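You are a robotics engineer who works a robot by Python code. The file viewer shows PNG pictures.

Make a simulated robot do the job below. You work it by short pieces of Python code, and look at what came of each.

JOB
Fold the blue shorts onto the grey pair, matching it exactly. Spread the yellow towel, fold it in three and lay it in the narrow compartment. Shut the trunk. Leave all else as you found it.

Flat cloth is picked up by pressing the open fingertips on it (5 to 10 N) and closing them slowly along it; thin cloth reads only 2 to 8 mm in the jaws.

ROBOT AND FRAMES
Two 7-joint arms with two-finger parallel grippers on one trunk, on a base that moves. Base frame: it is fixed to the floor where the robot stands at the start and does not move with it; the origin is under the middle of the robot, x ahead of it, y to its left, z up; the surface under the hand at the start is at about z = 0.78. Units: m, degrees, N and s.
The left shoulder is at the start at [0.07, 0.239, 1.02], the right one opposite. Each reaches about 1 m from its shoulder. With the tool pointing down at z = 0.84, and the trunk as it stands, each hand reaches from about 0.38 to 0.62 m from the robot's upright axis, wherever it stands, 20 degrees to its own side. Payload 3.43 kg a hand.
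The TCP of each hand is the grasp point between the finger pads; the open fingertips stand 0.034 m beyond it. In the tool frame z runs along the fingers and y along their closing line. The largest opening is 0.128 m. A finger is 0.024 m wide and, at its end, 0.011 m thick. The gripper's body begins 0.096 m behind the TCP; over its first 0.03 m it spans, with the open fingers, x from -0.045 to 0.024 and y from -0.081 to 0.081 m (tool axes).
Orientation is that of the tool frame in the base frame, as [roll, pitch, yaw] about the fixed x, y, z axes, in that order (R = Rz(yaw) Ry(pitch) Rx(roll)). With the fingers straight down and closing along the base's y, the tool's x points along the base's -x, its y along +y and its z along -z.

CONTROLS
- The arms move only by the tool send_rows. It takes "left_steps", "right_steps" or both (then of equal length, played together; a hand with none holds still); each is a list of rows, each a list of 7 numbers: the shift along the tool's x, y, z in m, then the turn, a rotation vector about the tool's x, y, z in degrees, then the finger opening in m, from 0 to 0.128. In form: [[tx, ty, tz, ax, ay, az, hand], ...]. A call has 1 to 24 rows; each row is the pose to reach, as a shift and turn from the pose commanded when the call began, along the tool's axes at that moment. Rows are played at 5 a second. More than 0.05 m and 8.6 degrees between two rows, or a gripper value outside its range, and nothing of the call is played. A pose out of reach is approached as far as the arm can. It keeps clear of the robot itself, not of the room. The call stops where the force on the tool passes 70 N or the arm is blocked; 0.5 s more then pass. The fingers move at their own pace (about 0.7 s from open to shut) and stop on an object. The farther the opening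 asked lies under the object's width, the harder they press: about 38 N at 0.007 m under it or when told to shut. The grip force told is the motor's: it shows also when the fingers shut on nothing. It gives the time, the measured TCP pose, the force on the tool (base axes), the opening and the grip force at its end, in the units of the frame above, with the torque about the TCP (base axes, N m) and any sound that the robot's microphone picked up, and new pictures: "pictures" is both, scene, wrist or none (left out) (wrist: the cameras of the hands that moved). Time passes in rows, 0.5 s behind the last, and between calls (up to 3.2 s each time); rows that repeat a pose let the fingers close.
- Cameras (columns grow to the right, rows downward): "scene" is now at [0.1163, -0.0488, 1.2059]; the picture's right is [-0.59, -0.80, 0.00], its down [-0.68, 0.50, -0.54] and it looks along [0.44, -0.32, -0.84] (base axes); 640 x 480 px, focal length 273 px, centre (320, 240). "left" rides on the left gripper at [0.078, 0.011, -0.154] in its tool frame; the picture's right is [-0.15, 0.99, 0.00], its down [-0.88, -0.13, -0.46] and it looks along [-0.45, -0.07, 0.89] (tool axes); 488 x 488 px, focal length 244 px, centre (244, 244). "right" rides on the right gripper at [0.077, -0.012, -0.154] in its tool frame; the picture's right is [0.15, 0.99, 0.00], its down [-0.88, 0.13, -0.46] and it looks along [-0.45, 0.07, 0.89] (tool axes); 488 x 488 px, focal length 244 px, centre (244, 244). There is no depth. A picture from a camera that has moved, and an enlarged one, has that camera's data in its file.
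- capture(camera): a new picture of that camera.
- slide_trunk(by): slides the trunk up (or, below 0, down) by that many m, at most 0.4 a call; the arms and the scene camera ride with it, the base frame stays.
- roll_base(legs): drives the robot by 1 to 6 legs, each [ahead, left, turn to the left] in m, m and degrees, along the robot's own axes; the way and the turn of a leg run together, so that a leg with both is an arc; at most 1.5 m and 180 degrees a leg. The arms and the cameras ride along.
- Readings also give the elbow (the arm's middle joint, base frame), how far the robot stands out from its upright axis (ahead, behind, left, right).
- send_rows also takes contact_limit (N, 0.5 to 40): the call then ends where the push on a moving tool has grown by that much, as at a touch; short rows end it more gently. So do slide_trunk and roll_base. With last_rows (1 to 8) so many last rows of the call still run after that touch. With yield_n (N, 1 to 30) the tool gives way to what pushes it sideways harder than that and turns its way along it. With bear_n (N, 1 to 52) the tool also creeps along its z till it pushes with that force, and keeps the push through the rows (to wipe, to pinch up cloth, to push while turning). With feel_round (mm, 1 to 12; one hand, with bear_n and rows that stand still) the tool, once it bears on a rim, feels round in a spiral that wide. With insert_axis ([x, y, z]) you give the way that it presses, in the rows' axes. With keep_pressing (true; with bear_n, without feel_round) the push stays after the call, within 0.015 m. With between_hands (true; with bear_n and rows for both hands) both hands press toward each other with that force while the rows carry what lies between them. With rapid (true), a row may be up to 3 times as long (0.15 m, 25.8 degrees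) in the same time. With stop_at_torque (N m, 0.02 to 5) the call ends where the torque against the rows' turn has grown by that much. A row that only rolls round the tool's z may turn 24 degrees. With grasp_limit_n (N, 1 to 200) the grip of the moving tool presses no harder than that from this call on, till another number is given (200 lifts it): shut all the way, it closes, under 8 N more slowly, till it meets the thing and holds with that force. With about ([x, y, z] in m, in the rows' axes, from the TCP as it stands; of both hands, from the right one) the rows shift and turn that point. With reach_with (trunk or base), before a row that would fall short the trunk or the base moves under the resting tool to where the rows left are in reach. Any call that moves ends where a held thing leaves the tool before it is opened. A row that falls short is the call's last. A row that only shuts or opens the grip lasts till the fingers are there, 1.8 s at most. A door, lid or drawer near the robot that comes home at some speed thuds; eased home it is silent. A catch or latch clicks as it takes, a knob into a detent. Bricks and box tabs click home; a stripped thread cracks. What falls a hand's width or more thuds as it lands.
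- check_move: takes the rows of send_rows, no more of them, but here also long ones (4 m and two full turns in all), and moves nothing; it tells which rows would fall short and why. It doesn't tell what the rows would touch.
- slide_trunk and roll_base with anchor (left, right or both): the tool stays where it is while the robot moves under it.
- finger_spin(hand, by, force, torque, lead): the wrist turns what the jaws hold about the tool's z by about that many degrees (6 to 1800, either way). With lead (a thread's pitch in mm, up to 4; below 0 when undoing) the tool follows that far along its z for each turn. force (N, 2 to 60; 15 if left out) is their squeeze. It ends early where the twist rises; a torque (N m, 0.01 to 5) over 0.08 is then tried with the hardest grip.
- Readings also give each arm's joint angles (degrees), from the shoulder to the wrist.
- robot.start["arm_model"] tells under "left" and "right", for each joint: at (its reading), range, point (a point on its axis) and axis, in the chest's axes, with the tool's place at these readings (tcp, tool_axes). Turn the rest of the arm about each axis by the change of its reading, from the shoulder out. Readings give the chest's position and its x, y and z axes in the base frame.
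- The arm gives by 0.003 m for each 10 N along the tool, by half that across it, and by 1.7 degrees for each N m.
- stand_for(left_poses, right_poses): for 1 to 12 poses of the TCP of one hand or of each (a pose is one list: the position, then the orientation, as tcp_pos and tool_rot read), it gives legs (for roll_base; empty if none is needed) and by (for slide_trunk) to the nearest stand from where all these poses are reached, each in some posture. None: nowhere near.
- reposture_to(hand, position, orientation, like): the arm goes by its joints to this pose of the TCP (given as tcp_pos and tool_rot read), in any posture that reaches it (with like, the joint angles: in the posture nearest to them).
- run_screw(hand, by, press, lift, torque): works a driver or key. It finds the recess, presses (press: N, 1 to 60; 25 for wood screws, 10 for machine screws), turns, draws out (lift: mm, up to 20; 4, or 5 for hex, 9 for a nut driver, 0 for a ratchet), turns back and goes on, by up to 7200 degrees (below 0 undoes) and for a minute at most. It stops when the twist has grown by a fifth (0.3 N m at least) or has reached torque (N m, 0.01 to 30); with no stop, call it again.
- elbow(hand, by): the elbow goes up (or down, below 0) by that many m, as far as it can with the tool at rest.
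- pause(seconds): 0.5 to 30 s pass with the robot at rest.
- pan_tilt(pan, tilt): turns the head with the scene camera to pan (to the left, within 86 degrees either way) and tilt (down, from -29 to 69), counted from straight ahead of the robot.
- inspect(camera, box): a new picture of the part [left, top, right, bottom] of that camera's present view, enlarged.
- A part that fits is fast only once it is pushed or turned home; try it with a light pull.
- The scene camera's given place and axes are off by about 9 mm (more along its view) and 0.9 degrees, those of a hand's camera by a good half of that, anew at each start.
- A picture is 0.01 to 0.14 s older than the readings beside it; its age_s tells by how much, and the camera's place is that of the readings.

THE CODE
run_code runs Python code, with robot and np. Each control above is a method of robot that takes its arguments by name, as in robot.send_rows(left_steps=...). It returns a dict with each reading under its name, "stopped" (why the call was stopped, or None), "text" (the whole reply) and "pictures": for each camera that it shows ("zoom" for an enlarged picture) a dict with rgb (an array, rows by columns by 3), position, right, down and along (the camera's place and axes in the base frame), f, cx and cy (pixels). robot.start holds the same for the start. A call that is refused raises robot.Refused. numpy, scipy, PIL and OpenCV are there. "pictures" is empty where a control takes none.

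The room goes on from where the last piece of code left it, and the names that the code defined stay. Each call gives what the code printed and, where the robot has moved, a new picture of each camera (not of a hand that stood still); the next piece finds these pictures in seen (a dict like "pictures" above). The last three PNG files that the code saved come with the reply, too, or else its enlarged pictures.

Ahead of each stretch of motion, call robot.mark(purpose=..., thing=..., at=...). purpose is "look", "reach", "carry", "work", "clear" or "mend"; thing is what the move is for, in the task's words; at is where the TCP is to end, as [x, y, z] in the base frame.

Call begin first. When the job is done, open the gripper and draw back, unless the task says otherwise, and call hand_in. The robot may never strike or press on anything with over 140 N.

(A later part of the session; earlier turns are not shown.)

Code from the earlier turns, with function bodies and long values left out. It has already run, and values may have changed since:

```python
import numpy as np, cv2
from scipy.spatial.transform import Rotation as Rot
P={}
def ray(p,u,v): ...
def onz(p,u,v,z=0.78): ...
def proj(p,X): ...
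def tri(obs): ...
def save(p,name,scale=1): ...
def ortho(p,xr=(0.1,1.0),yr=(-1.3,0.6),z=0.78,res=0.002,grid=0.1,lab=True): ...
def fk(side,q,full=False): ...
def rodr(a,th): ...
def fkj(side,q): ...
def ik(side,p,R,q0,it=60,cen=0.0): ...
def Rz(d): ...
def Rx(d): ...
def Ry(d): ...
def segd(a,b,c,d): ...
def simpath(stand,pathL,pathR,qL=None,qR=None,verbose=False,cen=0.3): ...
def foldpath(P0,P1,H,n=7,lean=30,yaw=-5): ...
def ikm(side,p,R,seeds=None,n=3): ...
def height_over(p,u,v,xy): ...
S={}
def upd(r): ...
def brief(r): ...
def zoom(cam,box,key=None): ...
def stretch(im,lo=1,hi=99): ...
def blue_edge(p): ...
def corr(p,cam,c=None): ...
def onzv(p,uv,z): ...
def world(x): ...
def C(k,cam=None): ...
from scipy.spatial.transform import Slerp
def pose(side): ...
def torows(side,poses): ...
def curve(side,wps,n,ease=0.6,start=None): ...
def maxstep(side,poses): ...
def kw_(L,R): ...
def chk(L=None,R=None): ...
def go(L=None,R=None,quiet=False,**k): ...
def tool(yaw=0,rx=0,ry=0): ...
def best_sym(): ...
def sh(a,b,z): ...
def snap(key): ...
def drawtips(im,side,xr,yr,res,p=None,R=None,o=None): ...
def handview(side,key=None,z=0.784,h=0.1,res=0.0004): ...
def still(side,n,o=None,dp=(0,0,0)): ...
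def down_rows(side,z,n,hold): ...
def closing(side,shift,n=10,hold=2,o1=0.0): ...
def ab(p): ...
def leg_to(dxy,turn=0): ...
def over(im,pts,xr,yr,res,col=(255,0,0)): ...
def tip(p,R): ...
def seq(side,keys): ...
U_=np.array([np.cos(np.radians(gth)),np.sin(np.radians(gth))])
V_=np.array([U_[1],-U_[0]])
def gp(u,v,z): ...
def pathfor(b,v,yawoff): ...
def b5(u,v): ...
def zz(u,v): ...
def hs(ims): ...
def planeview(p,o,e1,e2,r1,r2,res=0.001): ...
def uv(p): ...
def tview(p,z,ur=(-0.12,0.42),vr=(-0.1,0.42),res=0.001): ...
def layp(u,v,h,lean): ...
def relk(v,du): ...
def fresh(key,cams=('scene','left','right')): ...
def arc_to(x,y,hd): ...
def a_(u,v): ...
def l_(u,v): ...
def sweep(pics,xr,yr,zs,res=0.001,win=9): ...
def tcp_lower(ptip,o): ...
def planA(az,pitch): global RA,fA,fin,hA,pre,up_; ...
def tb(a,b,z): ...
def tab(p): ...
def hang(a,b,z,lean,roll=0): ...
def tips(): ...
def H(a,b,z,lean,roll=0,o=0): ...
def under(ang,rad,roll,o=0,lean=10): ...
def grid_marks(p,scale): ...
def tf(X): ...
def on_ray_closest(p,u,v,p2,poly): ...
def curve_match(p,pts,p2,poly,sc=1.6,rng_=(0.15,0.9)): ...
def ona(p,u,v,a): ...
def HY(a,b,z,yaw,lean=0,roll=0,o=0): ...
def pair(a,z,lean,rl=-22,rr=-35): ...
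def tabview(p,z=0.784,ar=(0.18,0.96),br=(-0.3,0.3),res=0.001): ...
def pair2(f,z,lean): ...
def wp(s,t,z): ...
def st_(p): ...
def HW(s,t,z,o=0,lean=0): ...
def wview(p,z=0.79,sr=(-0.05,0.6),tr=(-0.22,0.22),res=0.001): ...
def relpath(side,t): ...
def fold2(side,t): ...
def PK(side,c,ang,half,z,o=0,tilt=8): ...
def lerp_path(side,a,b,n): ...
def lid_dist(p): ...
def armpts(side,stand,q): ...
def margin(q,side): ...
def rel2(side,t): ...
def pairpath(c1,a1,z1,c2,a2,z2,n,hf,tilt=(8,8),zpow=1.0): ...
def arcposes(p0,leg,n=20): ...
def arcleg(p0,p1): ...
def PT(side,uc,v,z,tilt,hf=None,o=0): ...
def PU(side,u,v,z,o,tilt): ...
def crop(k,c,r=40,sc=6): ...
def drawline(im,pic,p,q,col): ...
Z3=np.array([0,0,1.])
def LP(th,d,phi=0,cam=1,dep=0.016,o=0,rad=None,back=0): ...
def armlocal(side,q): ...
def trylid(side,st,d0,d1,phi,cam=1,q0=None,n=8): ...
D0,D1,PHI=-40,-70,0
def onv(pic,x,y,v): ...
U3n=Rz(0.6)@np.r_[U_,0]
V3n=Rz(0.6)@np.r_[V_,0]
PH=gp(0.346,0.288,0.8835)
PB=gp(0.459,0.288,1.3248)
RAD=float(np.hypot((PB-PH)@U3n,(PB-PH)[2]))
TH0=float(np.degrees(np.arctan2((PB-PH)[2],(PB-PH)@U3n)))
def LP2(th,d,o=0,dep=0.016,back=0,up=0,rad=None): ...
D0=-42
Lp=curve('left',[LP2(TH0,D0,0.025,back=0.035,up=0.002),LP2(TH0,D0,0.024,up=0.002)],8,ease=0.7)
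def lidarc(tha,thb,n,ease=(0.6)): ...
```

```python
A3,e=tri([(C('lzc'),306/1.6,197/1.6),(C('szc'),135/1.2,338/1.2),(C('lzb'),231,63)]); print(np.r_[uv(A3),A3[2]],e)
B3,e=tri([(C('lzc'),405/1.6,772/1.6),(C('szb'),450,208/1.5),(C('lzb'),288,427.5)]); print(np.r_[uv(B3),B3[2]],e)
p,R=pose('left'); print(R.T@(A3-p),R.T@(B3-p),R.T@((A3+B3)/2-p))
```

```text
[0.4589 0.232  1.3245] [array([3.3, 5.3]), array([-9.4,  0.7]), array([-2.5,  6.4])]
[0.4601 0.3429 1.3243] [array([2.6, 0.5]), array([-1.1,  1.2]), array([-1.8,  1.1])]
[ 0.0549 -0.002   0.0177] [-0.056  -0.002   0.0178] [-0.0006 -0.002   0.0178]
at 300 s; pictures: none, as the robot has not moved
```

```python
g=LP2(TH0,D0,0.0)
go([(g[0],g[1],0.0)]*3,None,grasp_limit_n=18)
if 0.005<S['left_opening']<0.014:
    robot.mark(purpose='work',thing='trunk lid',at=[float(x) for x in LP2(178.5,D1)[0]])
    Lp=lidarc(TH0,122,14,0.6); print(maxstep('left',Lp))
    go(Lp,None)
    fresh('k15'); save(zoom('left',[170,110,320,290],'lzd'),'a.png',1.6)
```

```text
t 301.3 stopped: None
left p [ 0.7052 -1.0602  1.3346] rot [132.1, -0.3, 82.5] F [-5.0, 0.3, 0.8] open 0.0096 grip 21.8 q [96.6, 12.6, -84.1, 43.4, 47.8, -74.5, -29.1]
right p [-0.0898 -1.1843  1.0201] rot [180.0, 0.1, 74.5] F [0.5, 2.0, -0.6] open 0.0396 grip 0.1 q [93.5, 65.7, -122.4, 139.5, -112.5, 70.4, -32.3]
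base [-0.2127, -0.7037, -35.4] chest [-0.2079, -0.7097, 1.3881]
  > left joints allow a turn about the tool's z of: [150.0, -220.0]
(np.float64(0.03482329121221419), np.float64(1.2030504736939913))
t 304.8 stopped: None
left p [ 0.3598 -1.0163  1.2862] rot [144.0, -0.1, 83.1] F [2.9, 3.4, -6.6] open 0.0096 grip 21.6 q [104.9, 18.4, -94.2, 107.1, 70.8, -102.1, 23.5]
right p [-0.0889 -1.184   1.02  ] rot [-179.9, 0.1, 74.5] F [0.7, 2.2, -1.3] open 0.0396 grip 0.0 q [93.5, 65.7, -122.4, 139.5, -112.4, 70.4, -32.4]
base [-0.2127, -0.7037, -35.4] chest [-0.2069, -0.7087, 1.3877]
  > left joints allow a turn about the tool's z of: [200.0, -150.0]
at 305 s; pictures: scene, left, a.png
```

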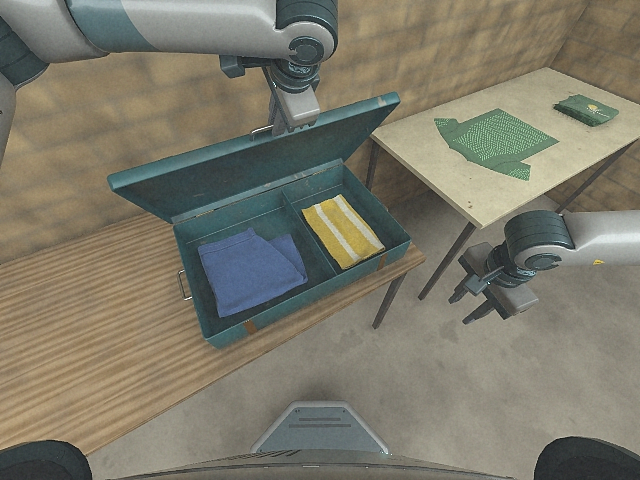

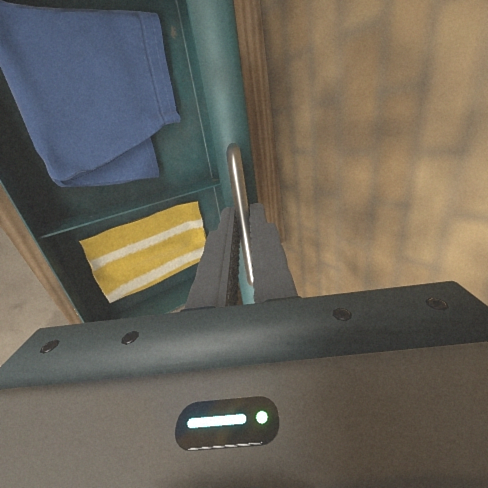

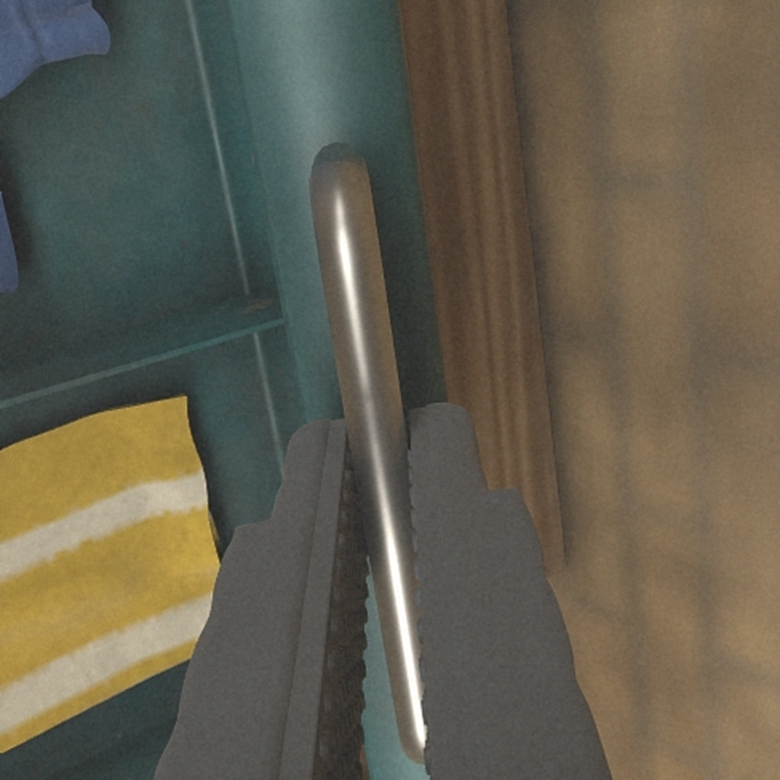

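```python
z=zoom('scene',[240,95,330,155],'szd'); save(z,'a.png',1.5)
p,R=pose('left')
im=P['lzd']['rgb'].copy(); im2=z['rgb'].copy()
for dz,col in((0.018,(255,0,0)),(0.024,(0,255,0))):
    for x in(0.0549,-0.056):
        X=p+R@np.array([x,0,dz])
        cv2.circle(im,tuple(np.round(proj(C('lzd'),X)).astype(int)),2,col,-1); cv2.circle(im2,tuple(np.round(proj(C('szd'),X)).astype(int)),2,col,-1)
save(im,'b.png',1.6); save(im2,'a.png',1.5)
b=p+0.018*R[:,2]-PH; print(np.hypot(b@U3n,b[2]),RAD,b@V3n,np.degrees(np.arctan2(b[2],b@U3n)))
```

```text
0.456023432623279 0.4555362661453478 -0.0007498085685904783 121.66461561563851
at 305 s; pictures: b.png, a.png
```

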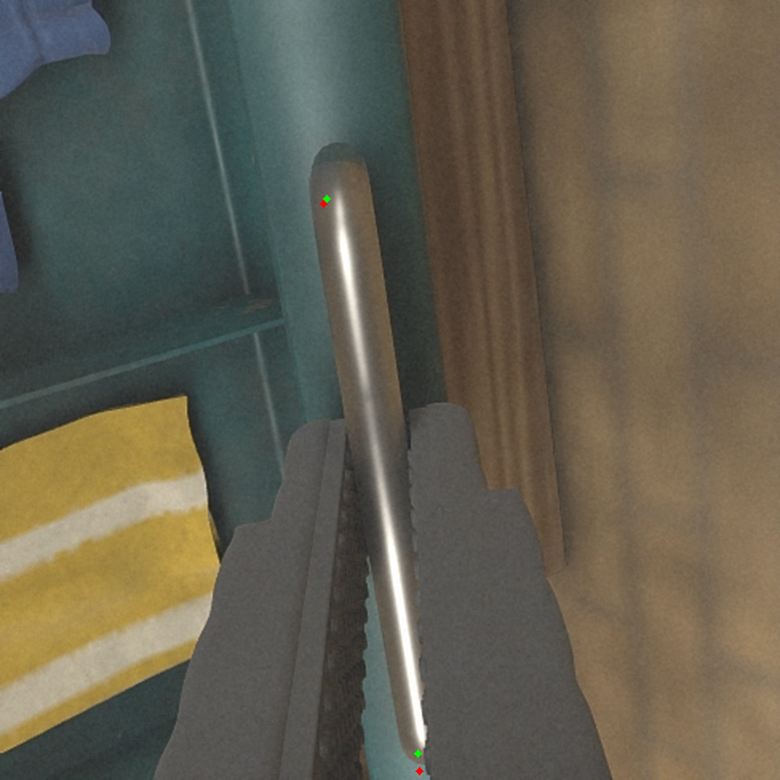

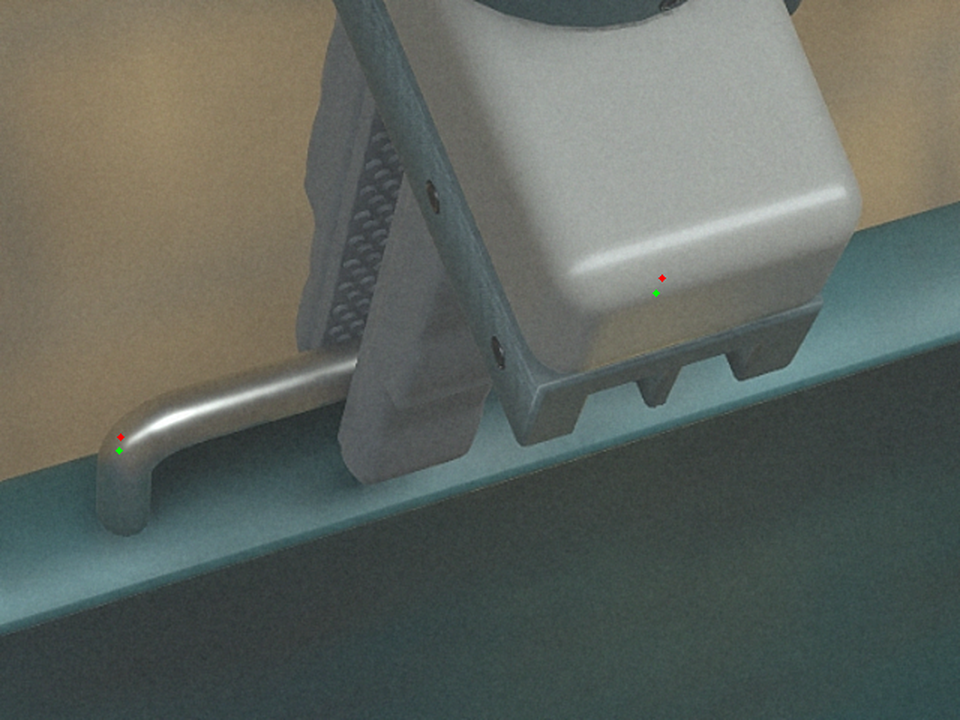

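```python
def dof(th): return D0+(D1-D0)*(th-TH0)/(178.5-TH0)
def radof(th): return RAD-np.interp(th,[122,130,178],[0.0,0.0018,0.003])
n=16; t=np.arange(1,n+1)/n; e=0.3*t+0.7*(0.5-0.5*np.cos(np.pi*t))
Lp=[LP2(th,dof(th),rad=radof(th)) for th in 121.7+(175.3-121.7)*e]
print(maxstep('left',Lp))
r=go(Lp,None)
F=np.array(S['left_ft_force']); print('F u,v,z',F@U3n,F@V3n,F[2])
fresh('k16'); save(zoom('left',[170,110,320,290],'lze'),'a.png',1.6); save(zoom('scene',[200,200,430,360],'sze'),'b.png',1.5)
```

```text
(np.float64(0.036557722874898765), np.float64(1.2698292529215607))
t 308.5 stopped: None
left p [ 0.1507 -0.9941  0.9393] rot [159.1, 0.4, 83.2] F [1.5, 7.2, -5.1] open 0.0096 grip 21.0 q [74.9, 4.4, -112.4, 111.0, 53.3, -90.8, 53.1]
right p [-0.0896 -1.1841  1.0201] rot [180.0, 0.1, 74.5] F [1.1, 1.8, -1.0] open 0.0396 grip 0.1 q [94.2, 65.5, -123.2, 139.4, -112.3, 70.1, -32.2]
base [-0.2126, -0.7037, -35.4] chest [-0.2085, -0.7086, 1.3876]
  > left joints allow a turn about the tool's z of: [250.0, -150.0]
F u,v,z 0.5857727703087263 -7.331225699810696 -5.1
at 309 s; pictures: scene, left, a.png, b.png
```

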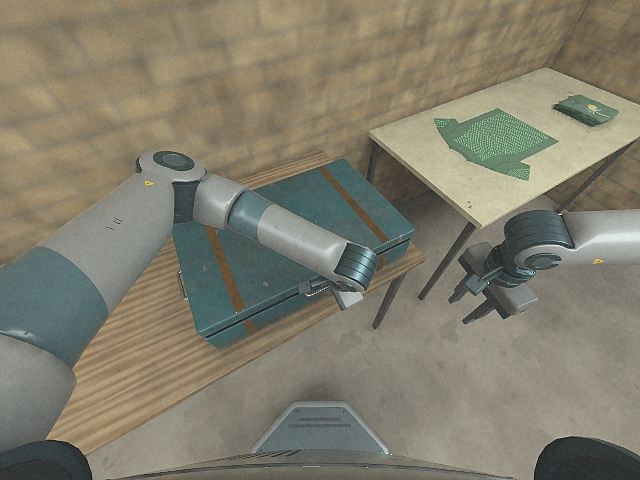

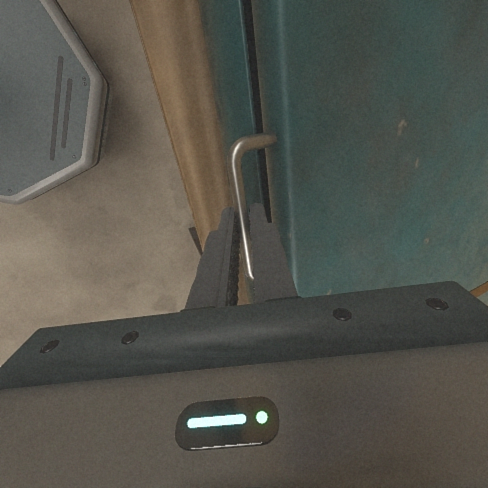

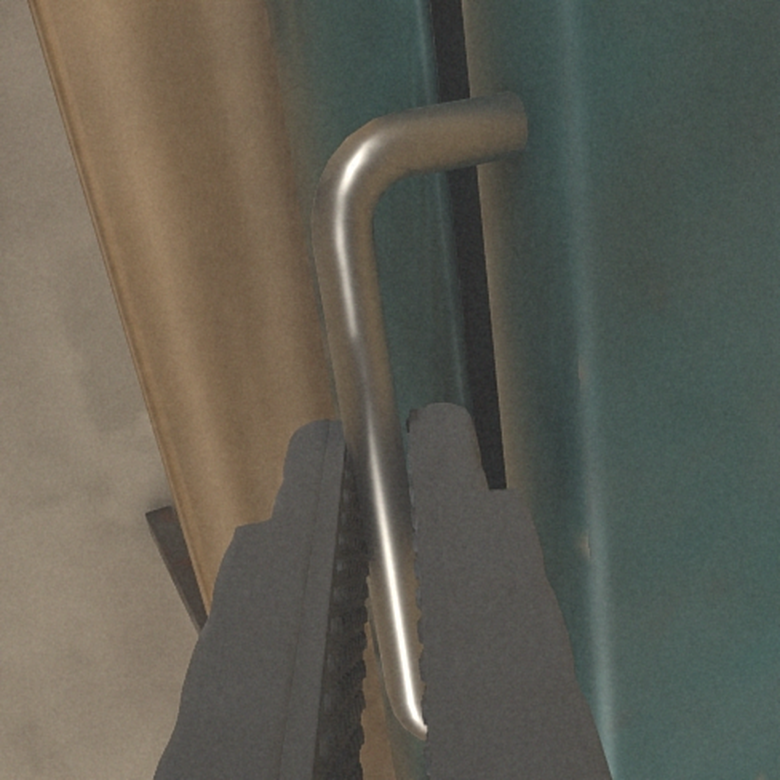

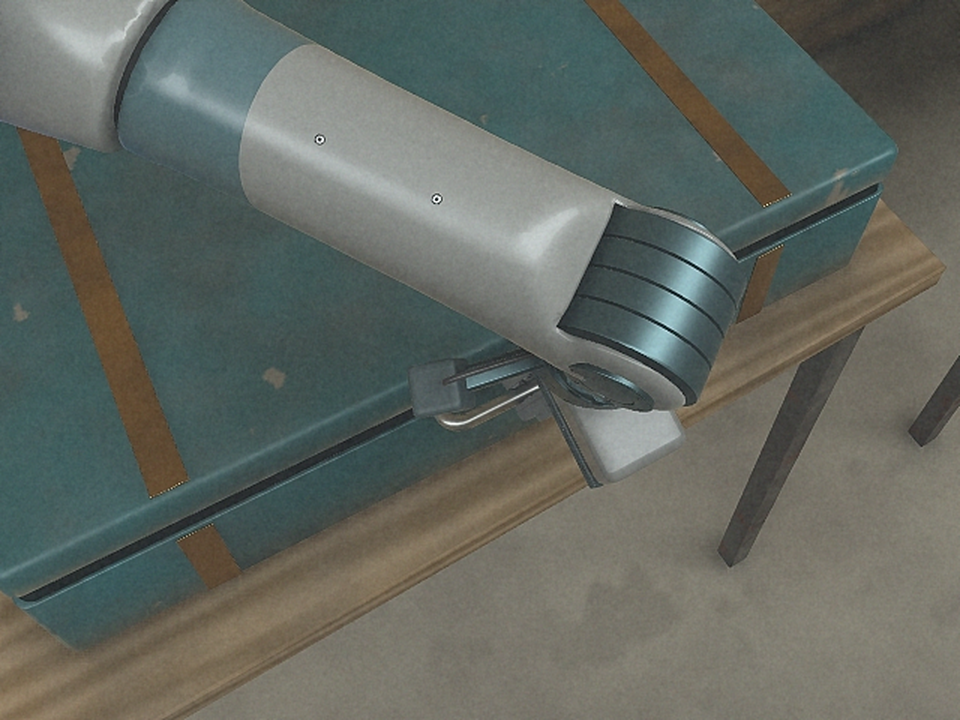

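```python
Lp=[]
for i,th in enumerate(np.linspace(175.2,179.4,9)[1:]):
    p,R,o=LP2(th,dof(th),rad=radof(th)); Lp.append((p-V3n*0.0015*min(1,(i+1)/2),R,0.0))
r=go(Lp,None,contact_limit=7)
F=np.array(S['left_ft_force']); print('F u,v,z',F@U3n,F@V3n,F[2])
p,R=pose('left'); b=p+0.018*R[:,2]-PH; print(np.hypot(b@U3n,b[2]),b@V3n,np.degrees(np.arctan2(b[2],b@U3n)))
fresh('k17'); save(zoom('left',[170,60,350,290],'lzf'),'a.png',1.6); save(zoom('scene',[180,200,430,370],'szf'),'b.png',1.5)
```

```text
t 309.6 stopped: stopped in row 3 (left hand): the force on the tool changed by as much as was asked; the commanded pose now lies on the row's line, as far along as the tool got
left p [ 0.1508 -0.9941  0.9384] rot [159.9, 0.5, 83.2] F [-1.0, -0.1, -7.2] open 0.0096 grip 20.9 q [74.7, 4.9, -112.0, 111.2, 53.5, -90.4, 52.6]
right p [-0.0894 -1.1846  1.02  ] rot [180.0, 0.1, 74.5] F [0.7, 1.7, -0.9] open 0.0396 grip 0.1 q [94.2, 65.3, -123.2, 139.5, -112.3, 70.1, -32.0]
base [-0.2127, -0.7038, -35.5] chest [-0.2086, -0.7102, 1.3876]
  > left joints allow a turn about the tool's z of: [250.0, -150.0]
  > stopped in row 3 (left hand): the force on the tool changed by as much as was asked; the commanded pose now lies on the row's line, as far along as the tool got
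F u,v,z -0.9795813779580473 0.22454470369575202 -7.2
0.4555027748153331 0.003605025649204448 175.21496330624257
at 310 s; pictures: scene, a.png, b.png
```

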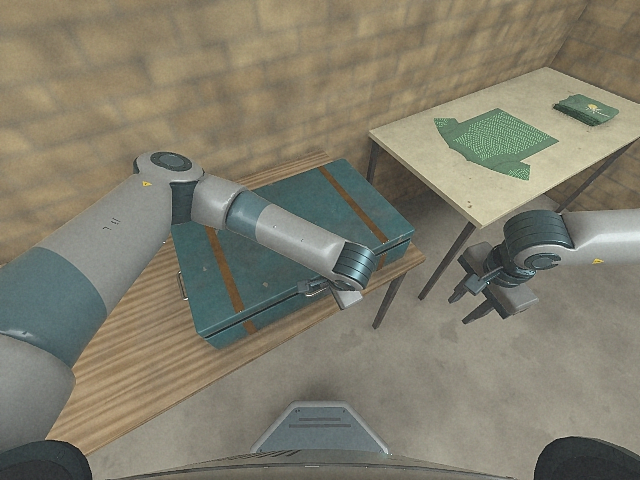

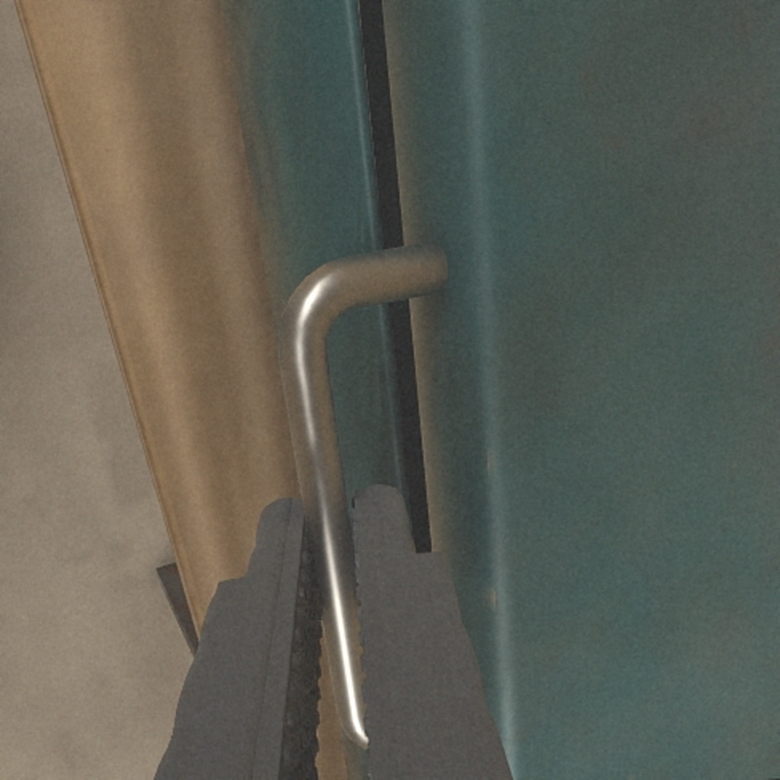

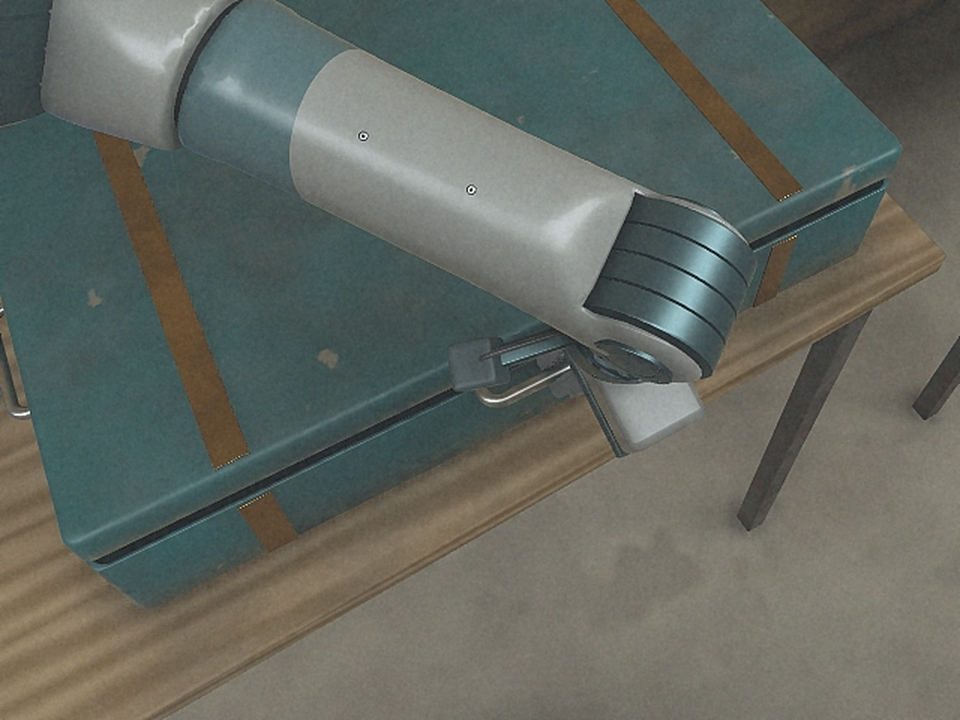

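```python
p,R=pose('left')
def onarc(th): return RAD*(np.cos(np.radians(th))*U3n+np.sin(np.radians(th))*Z3)
Lp=[(p+onarc(th)-onarc(175.2),R,0.0) for th in np.linspace(175.2,179.3,9)[1:]]
r=go(Lp,None,contact_limit=9)
F=np.array(S['left_ft_force']); print('F u,v,z',F@U3n,F@V3n,F[2])
p,R=pose('left'); b=p+0.018*R[:,2]-PH; print(np.hypot(b@U3n,b[2]),b@V3n,np.degrees(np.arctan2(b[2],b@U3n)))
fresh('k17'); save(zoom('left',[170,60,350,290],'lzf'),'a.png',1.6); save(zoom('scene',[180,200,430,370],'szf'),'b.png',1.5)
```

```text
t 311.5 stopped: stopped in row 7 (left hand): the force on the tool changed by as much as was asked; the commanded pose now lies on the row's line, as far along as the tool got
left p [ 0.1497 -0.994   0.92  ] rot [159.7, 0.4, 83.3] F [-0.9, 0.2, -3.3] open 0.0096 grip 21.7 q [72.9, 4.6, -113.0, 109.4, 51.6, -89.7, 52.4]
right p [-0.0893 -1.1848  1.0196] rot [-179.9, 0.1, 74.5] F [0.7, 2.0, -0.8] open 0.0396 grip 0.1 q [94.2, 65.3, -123.2, 139.4, -112.3, 70.1, -32.1]
base [-0.2127, -0.7037, -35.4] chest [-0.2087, -0.7101, 1.3874]
  > left joints allow a turn about the tool's z of: [250.0, -150.0]
  > stopped in row 7 (left hand): the force on the tool changed by as much as was asked; the commanded pose now lies on the row's line, as far along as the tool got
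F u,v,z -0.9179698778958909 -0.08562303005502175 -3.3
0.45538296968500436 0.0036027161443224543 177.53086918880294
at 312 s; pictures: scene, left, a.png, b.png
```

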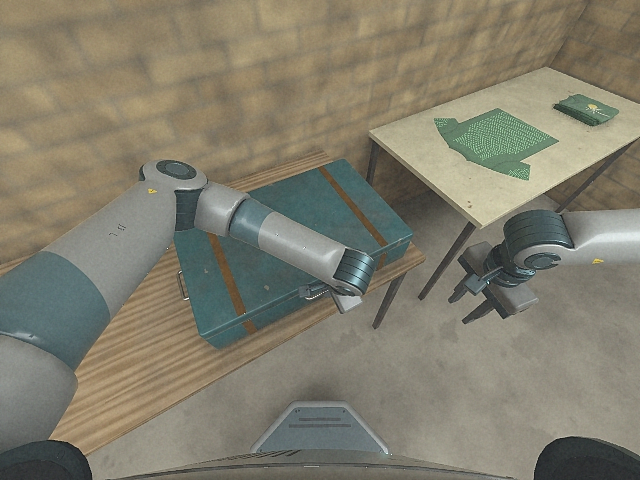

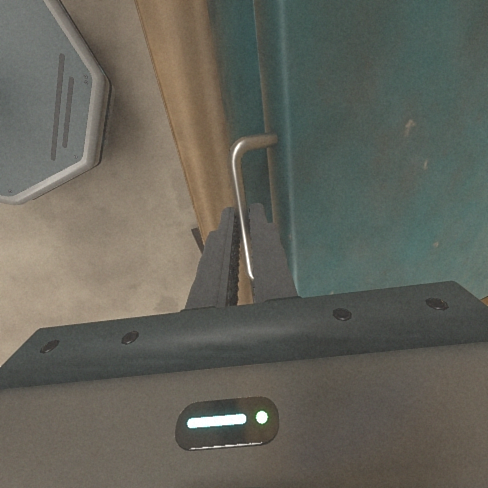

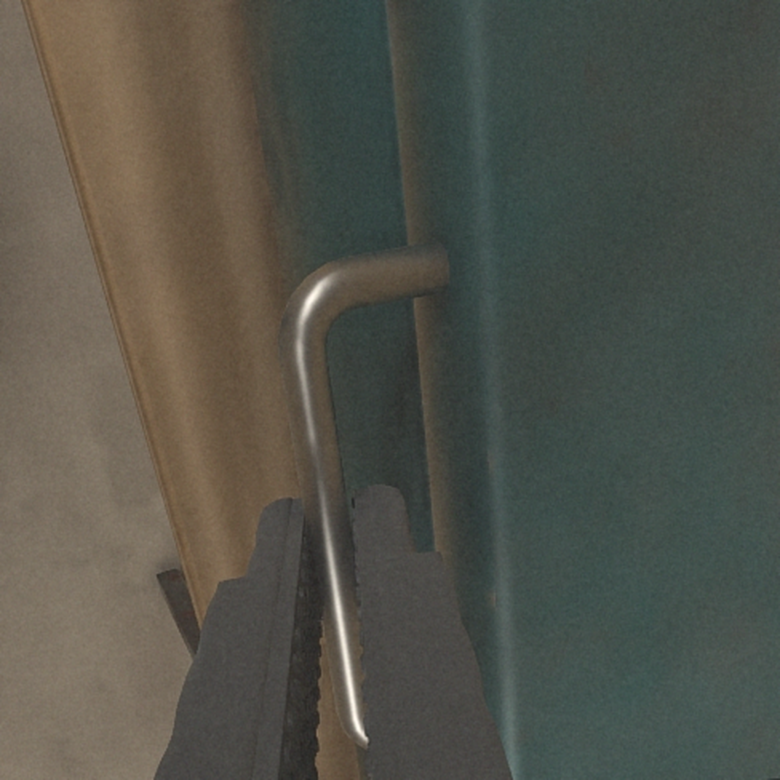

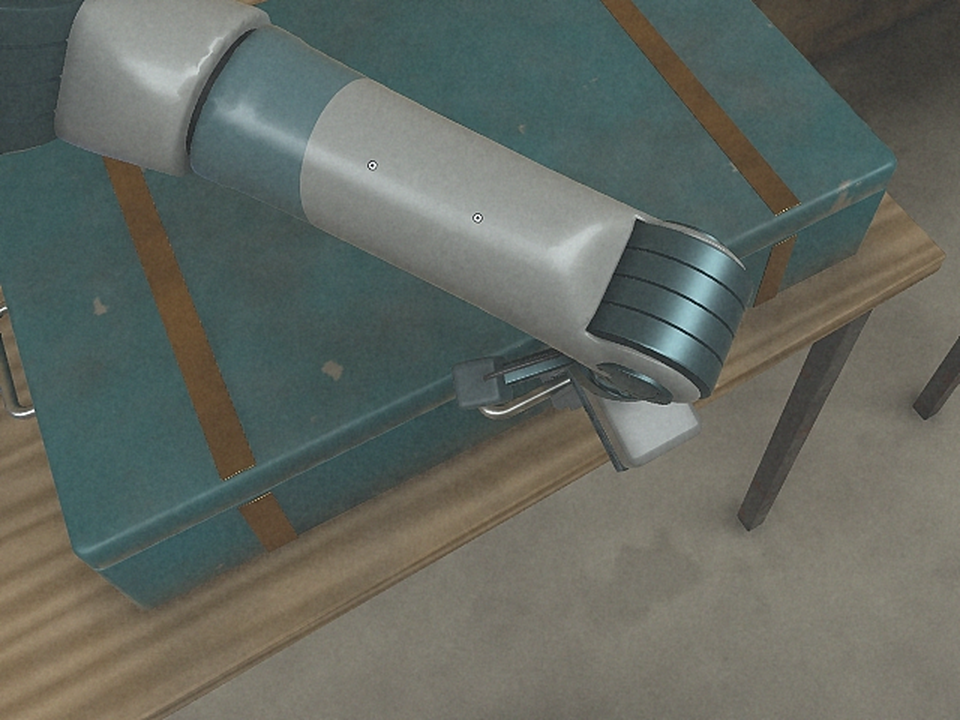

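```python
p,R=pose('left'); bx,by,hd=S['robot x, y, heading']
a=seq('left',[(3,p-U3n*0.002,R,0.021),(3,p-U3n*0.003-0.04*R[:,2],R,0.021)])
pl=Rz(hd)@np.array([0.37,0.24,0])+[bx,by,1.08]; Re=Rz(hd)@tool(-75)
Rm=Slerp([0,1],Rot.from_matrix([R,Re]))(0.25).as_matrix()
b=curve('left',[(p-0.10*R[:,2]-V3n*0.03,Rm,0.04),(pl,Re,0.08)],13,start=a[-1],ease=0.5)
Lp=a+b
txt=robot.check_move(**kw_(Lp,None))['text']; print(txt,maxstep('left',Lp))
if 'every row' in txt:
    robot.mark(purpose='clear',thing='trunk lid',at=[float(x) for x in pl])
    go(Lp,None)
    fresh('k18'); save(zoom('scene',[160,140,440,365],'szfin'),'b.png',1.5)
    save(stretch(zoom('right',[370,60,488,280])['rgb']),'a.png',1.6)
```

```text
left hand would fall short: row 16, 17, 18, 19 (row 16: joint 4 at its end (1 is at the shoulder); short by 0.009 m and 0.0 degrees; the last pose is in reach with the trunk moved by 0.05 m; with reach_with the robot looks for a place from which the rows are in reach) (np.float64(0.03345900030081177), np.float64(2.260896438905828))
at 312 s; pictures: scene
```

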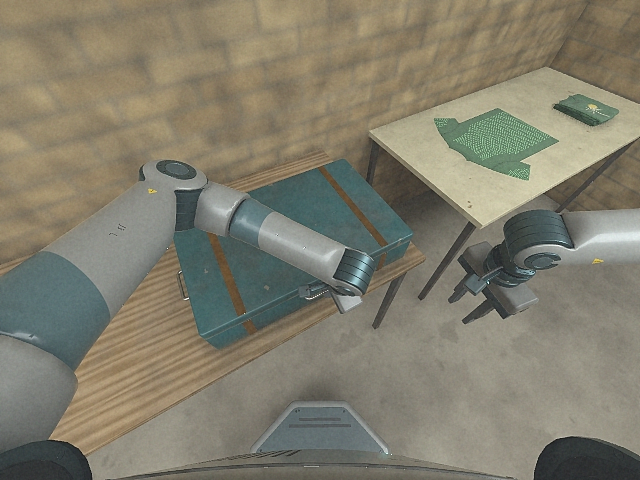

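```python
pl=Rz(hd)@np.array([0.41,0.30,0])+[bx,by,1.06]
b=curve('left',[(p-0.095*R[:,2]-V3n*0.03+U3n*0.01,Rm,0.04),(pl,Re,0.08)],14,start=a[-1],ease=0.5)
Lp=a+b
txt=robot.check_move(**kw_(Lp,None))['text']; print(txt,maxstep('left',Lp))
if 'every row' in txt:
    robot.mark(purpose='clear',thing='trunk lid',at=[float(x) for x in pl])
    go(Lp,None)
    fresh('k18'); save(zoom('scene',[160,140,440,365],'szfin'),'b.png',1.5)
    save(stretch(zoom('right',[370,60,488,280])['rgb']),'a.png',1.6)
```

```text
every row is in reach (np.float64(0.03613597076235634), np.float64(2.47917390202475))
t 317.5 stopped: None
left p [ 0.2969 -0.6972  1.0598] rot [-180.0, 0.1, 69.4] F [-0.4, 0.4, -0.4] open 0.0799 grip 0.0 q [89.7, 63.1, -107.8, 136.5, 76.4, -77.6, -0.5]
right p [-0.0891 -1.1837  1.0203] rot [180.0, 0.1, 74.5] F [0.2, 1.8, -0.6] open 0.0396 grip 0.0 q [94.3, 65.5, -123.2, 139.3, -112.1, 70.1, -32.4]
base [-0.2127, -0.7037, -35.4] chest [-0.2083, -0.7074, 1.3869]
  > left joints allow a turn about the tool's z of: [170.0, -170.0]
at 318 s; pictures: scene, left, b.png, a.png
```

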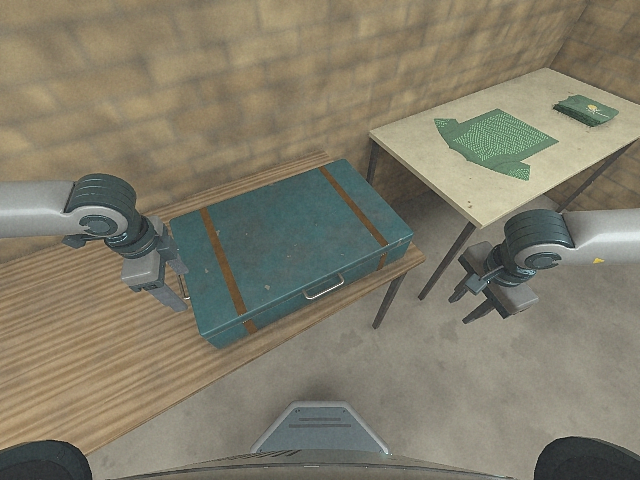

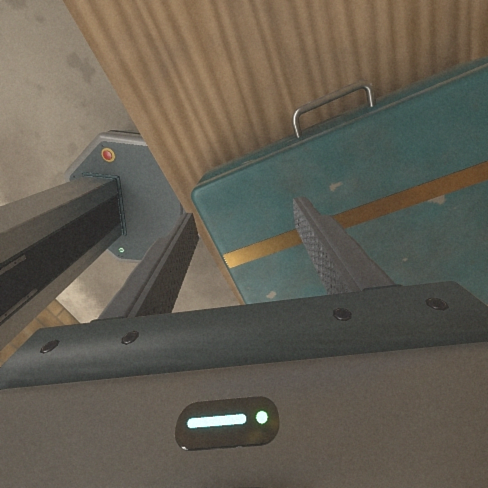

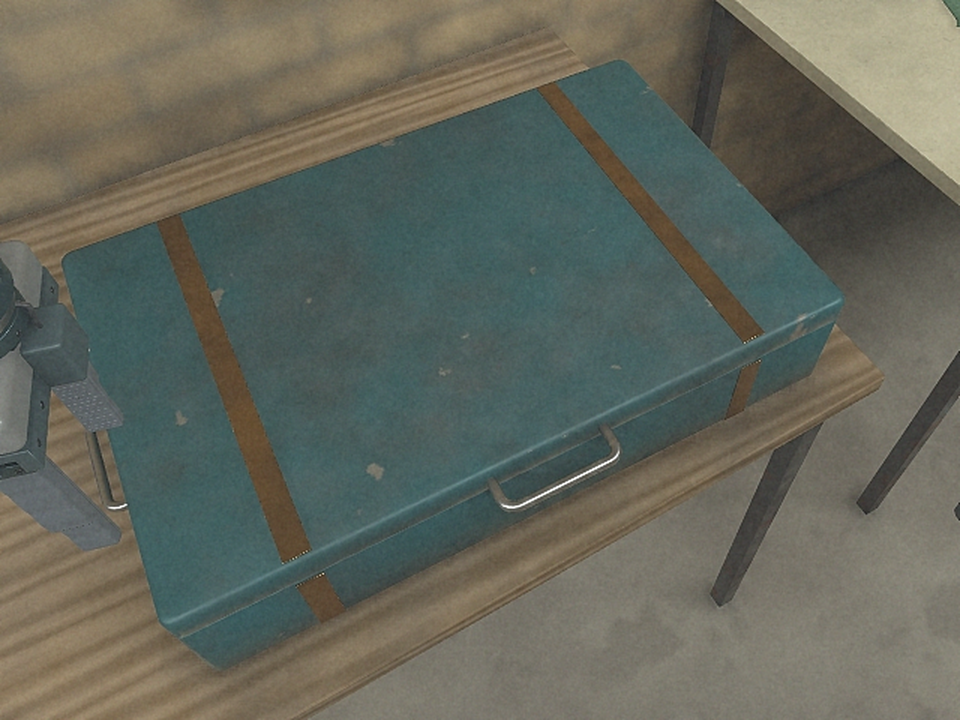

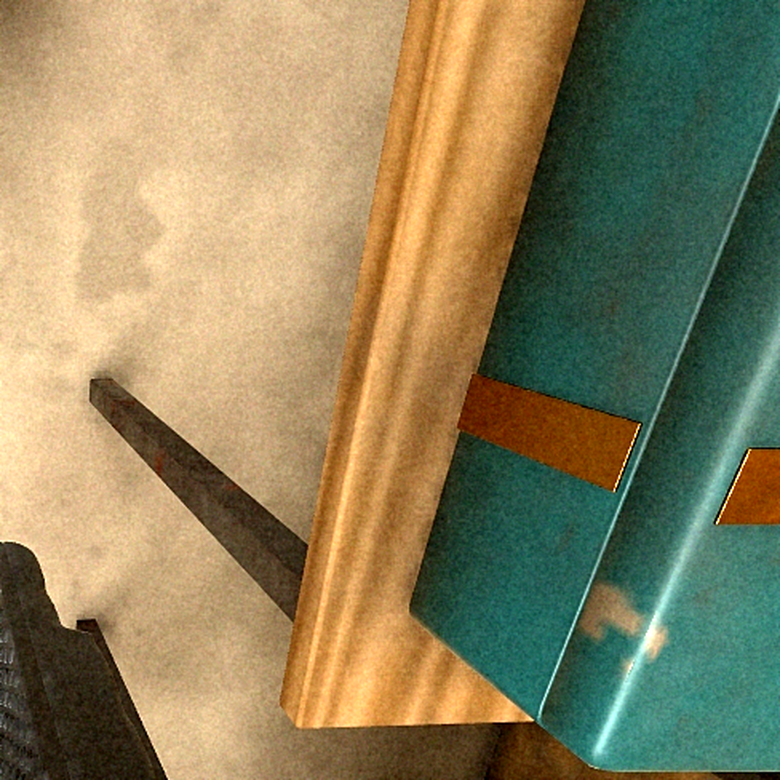

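Request:
hand_in()

```text
Handed in.
```

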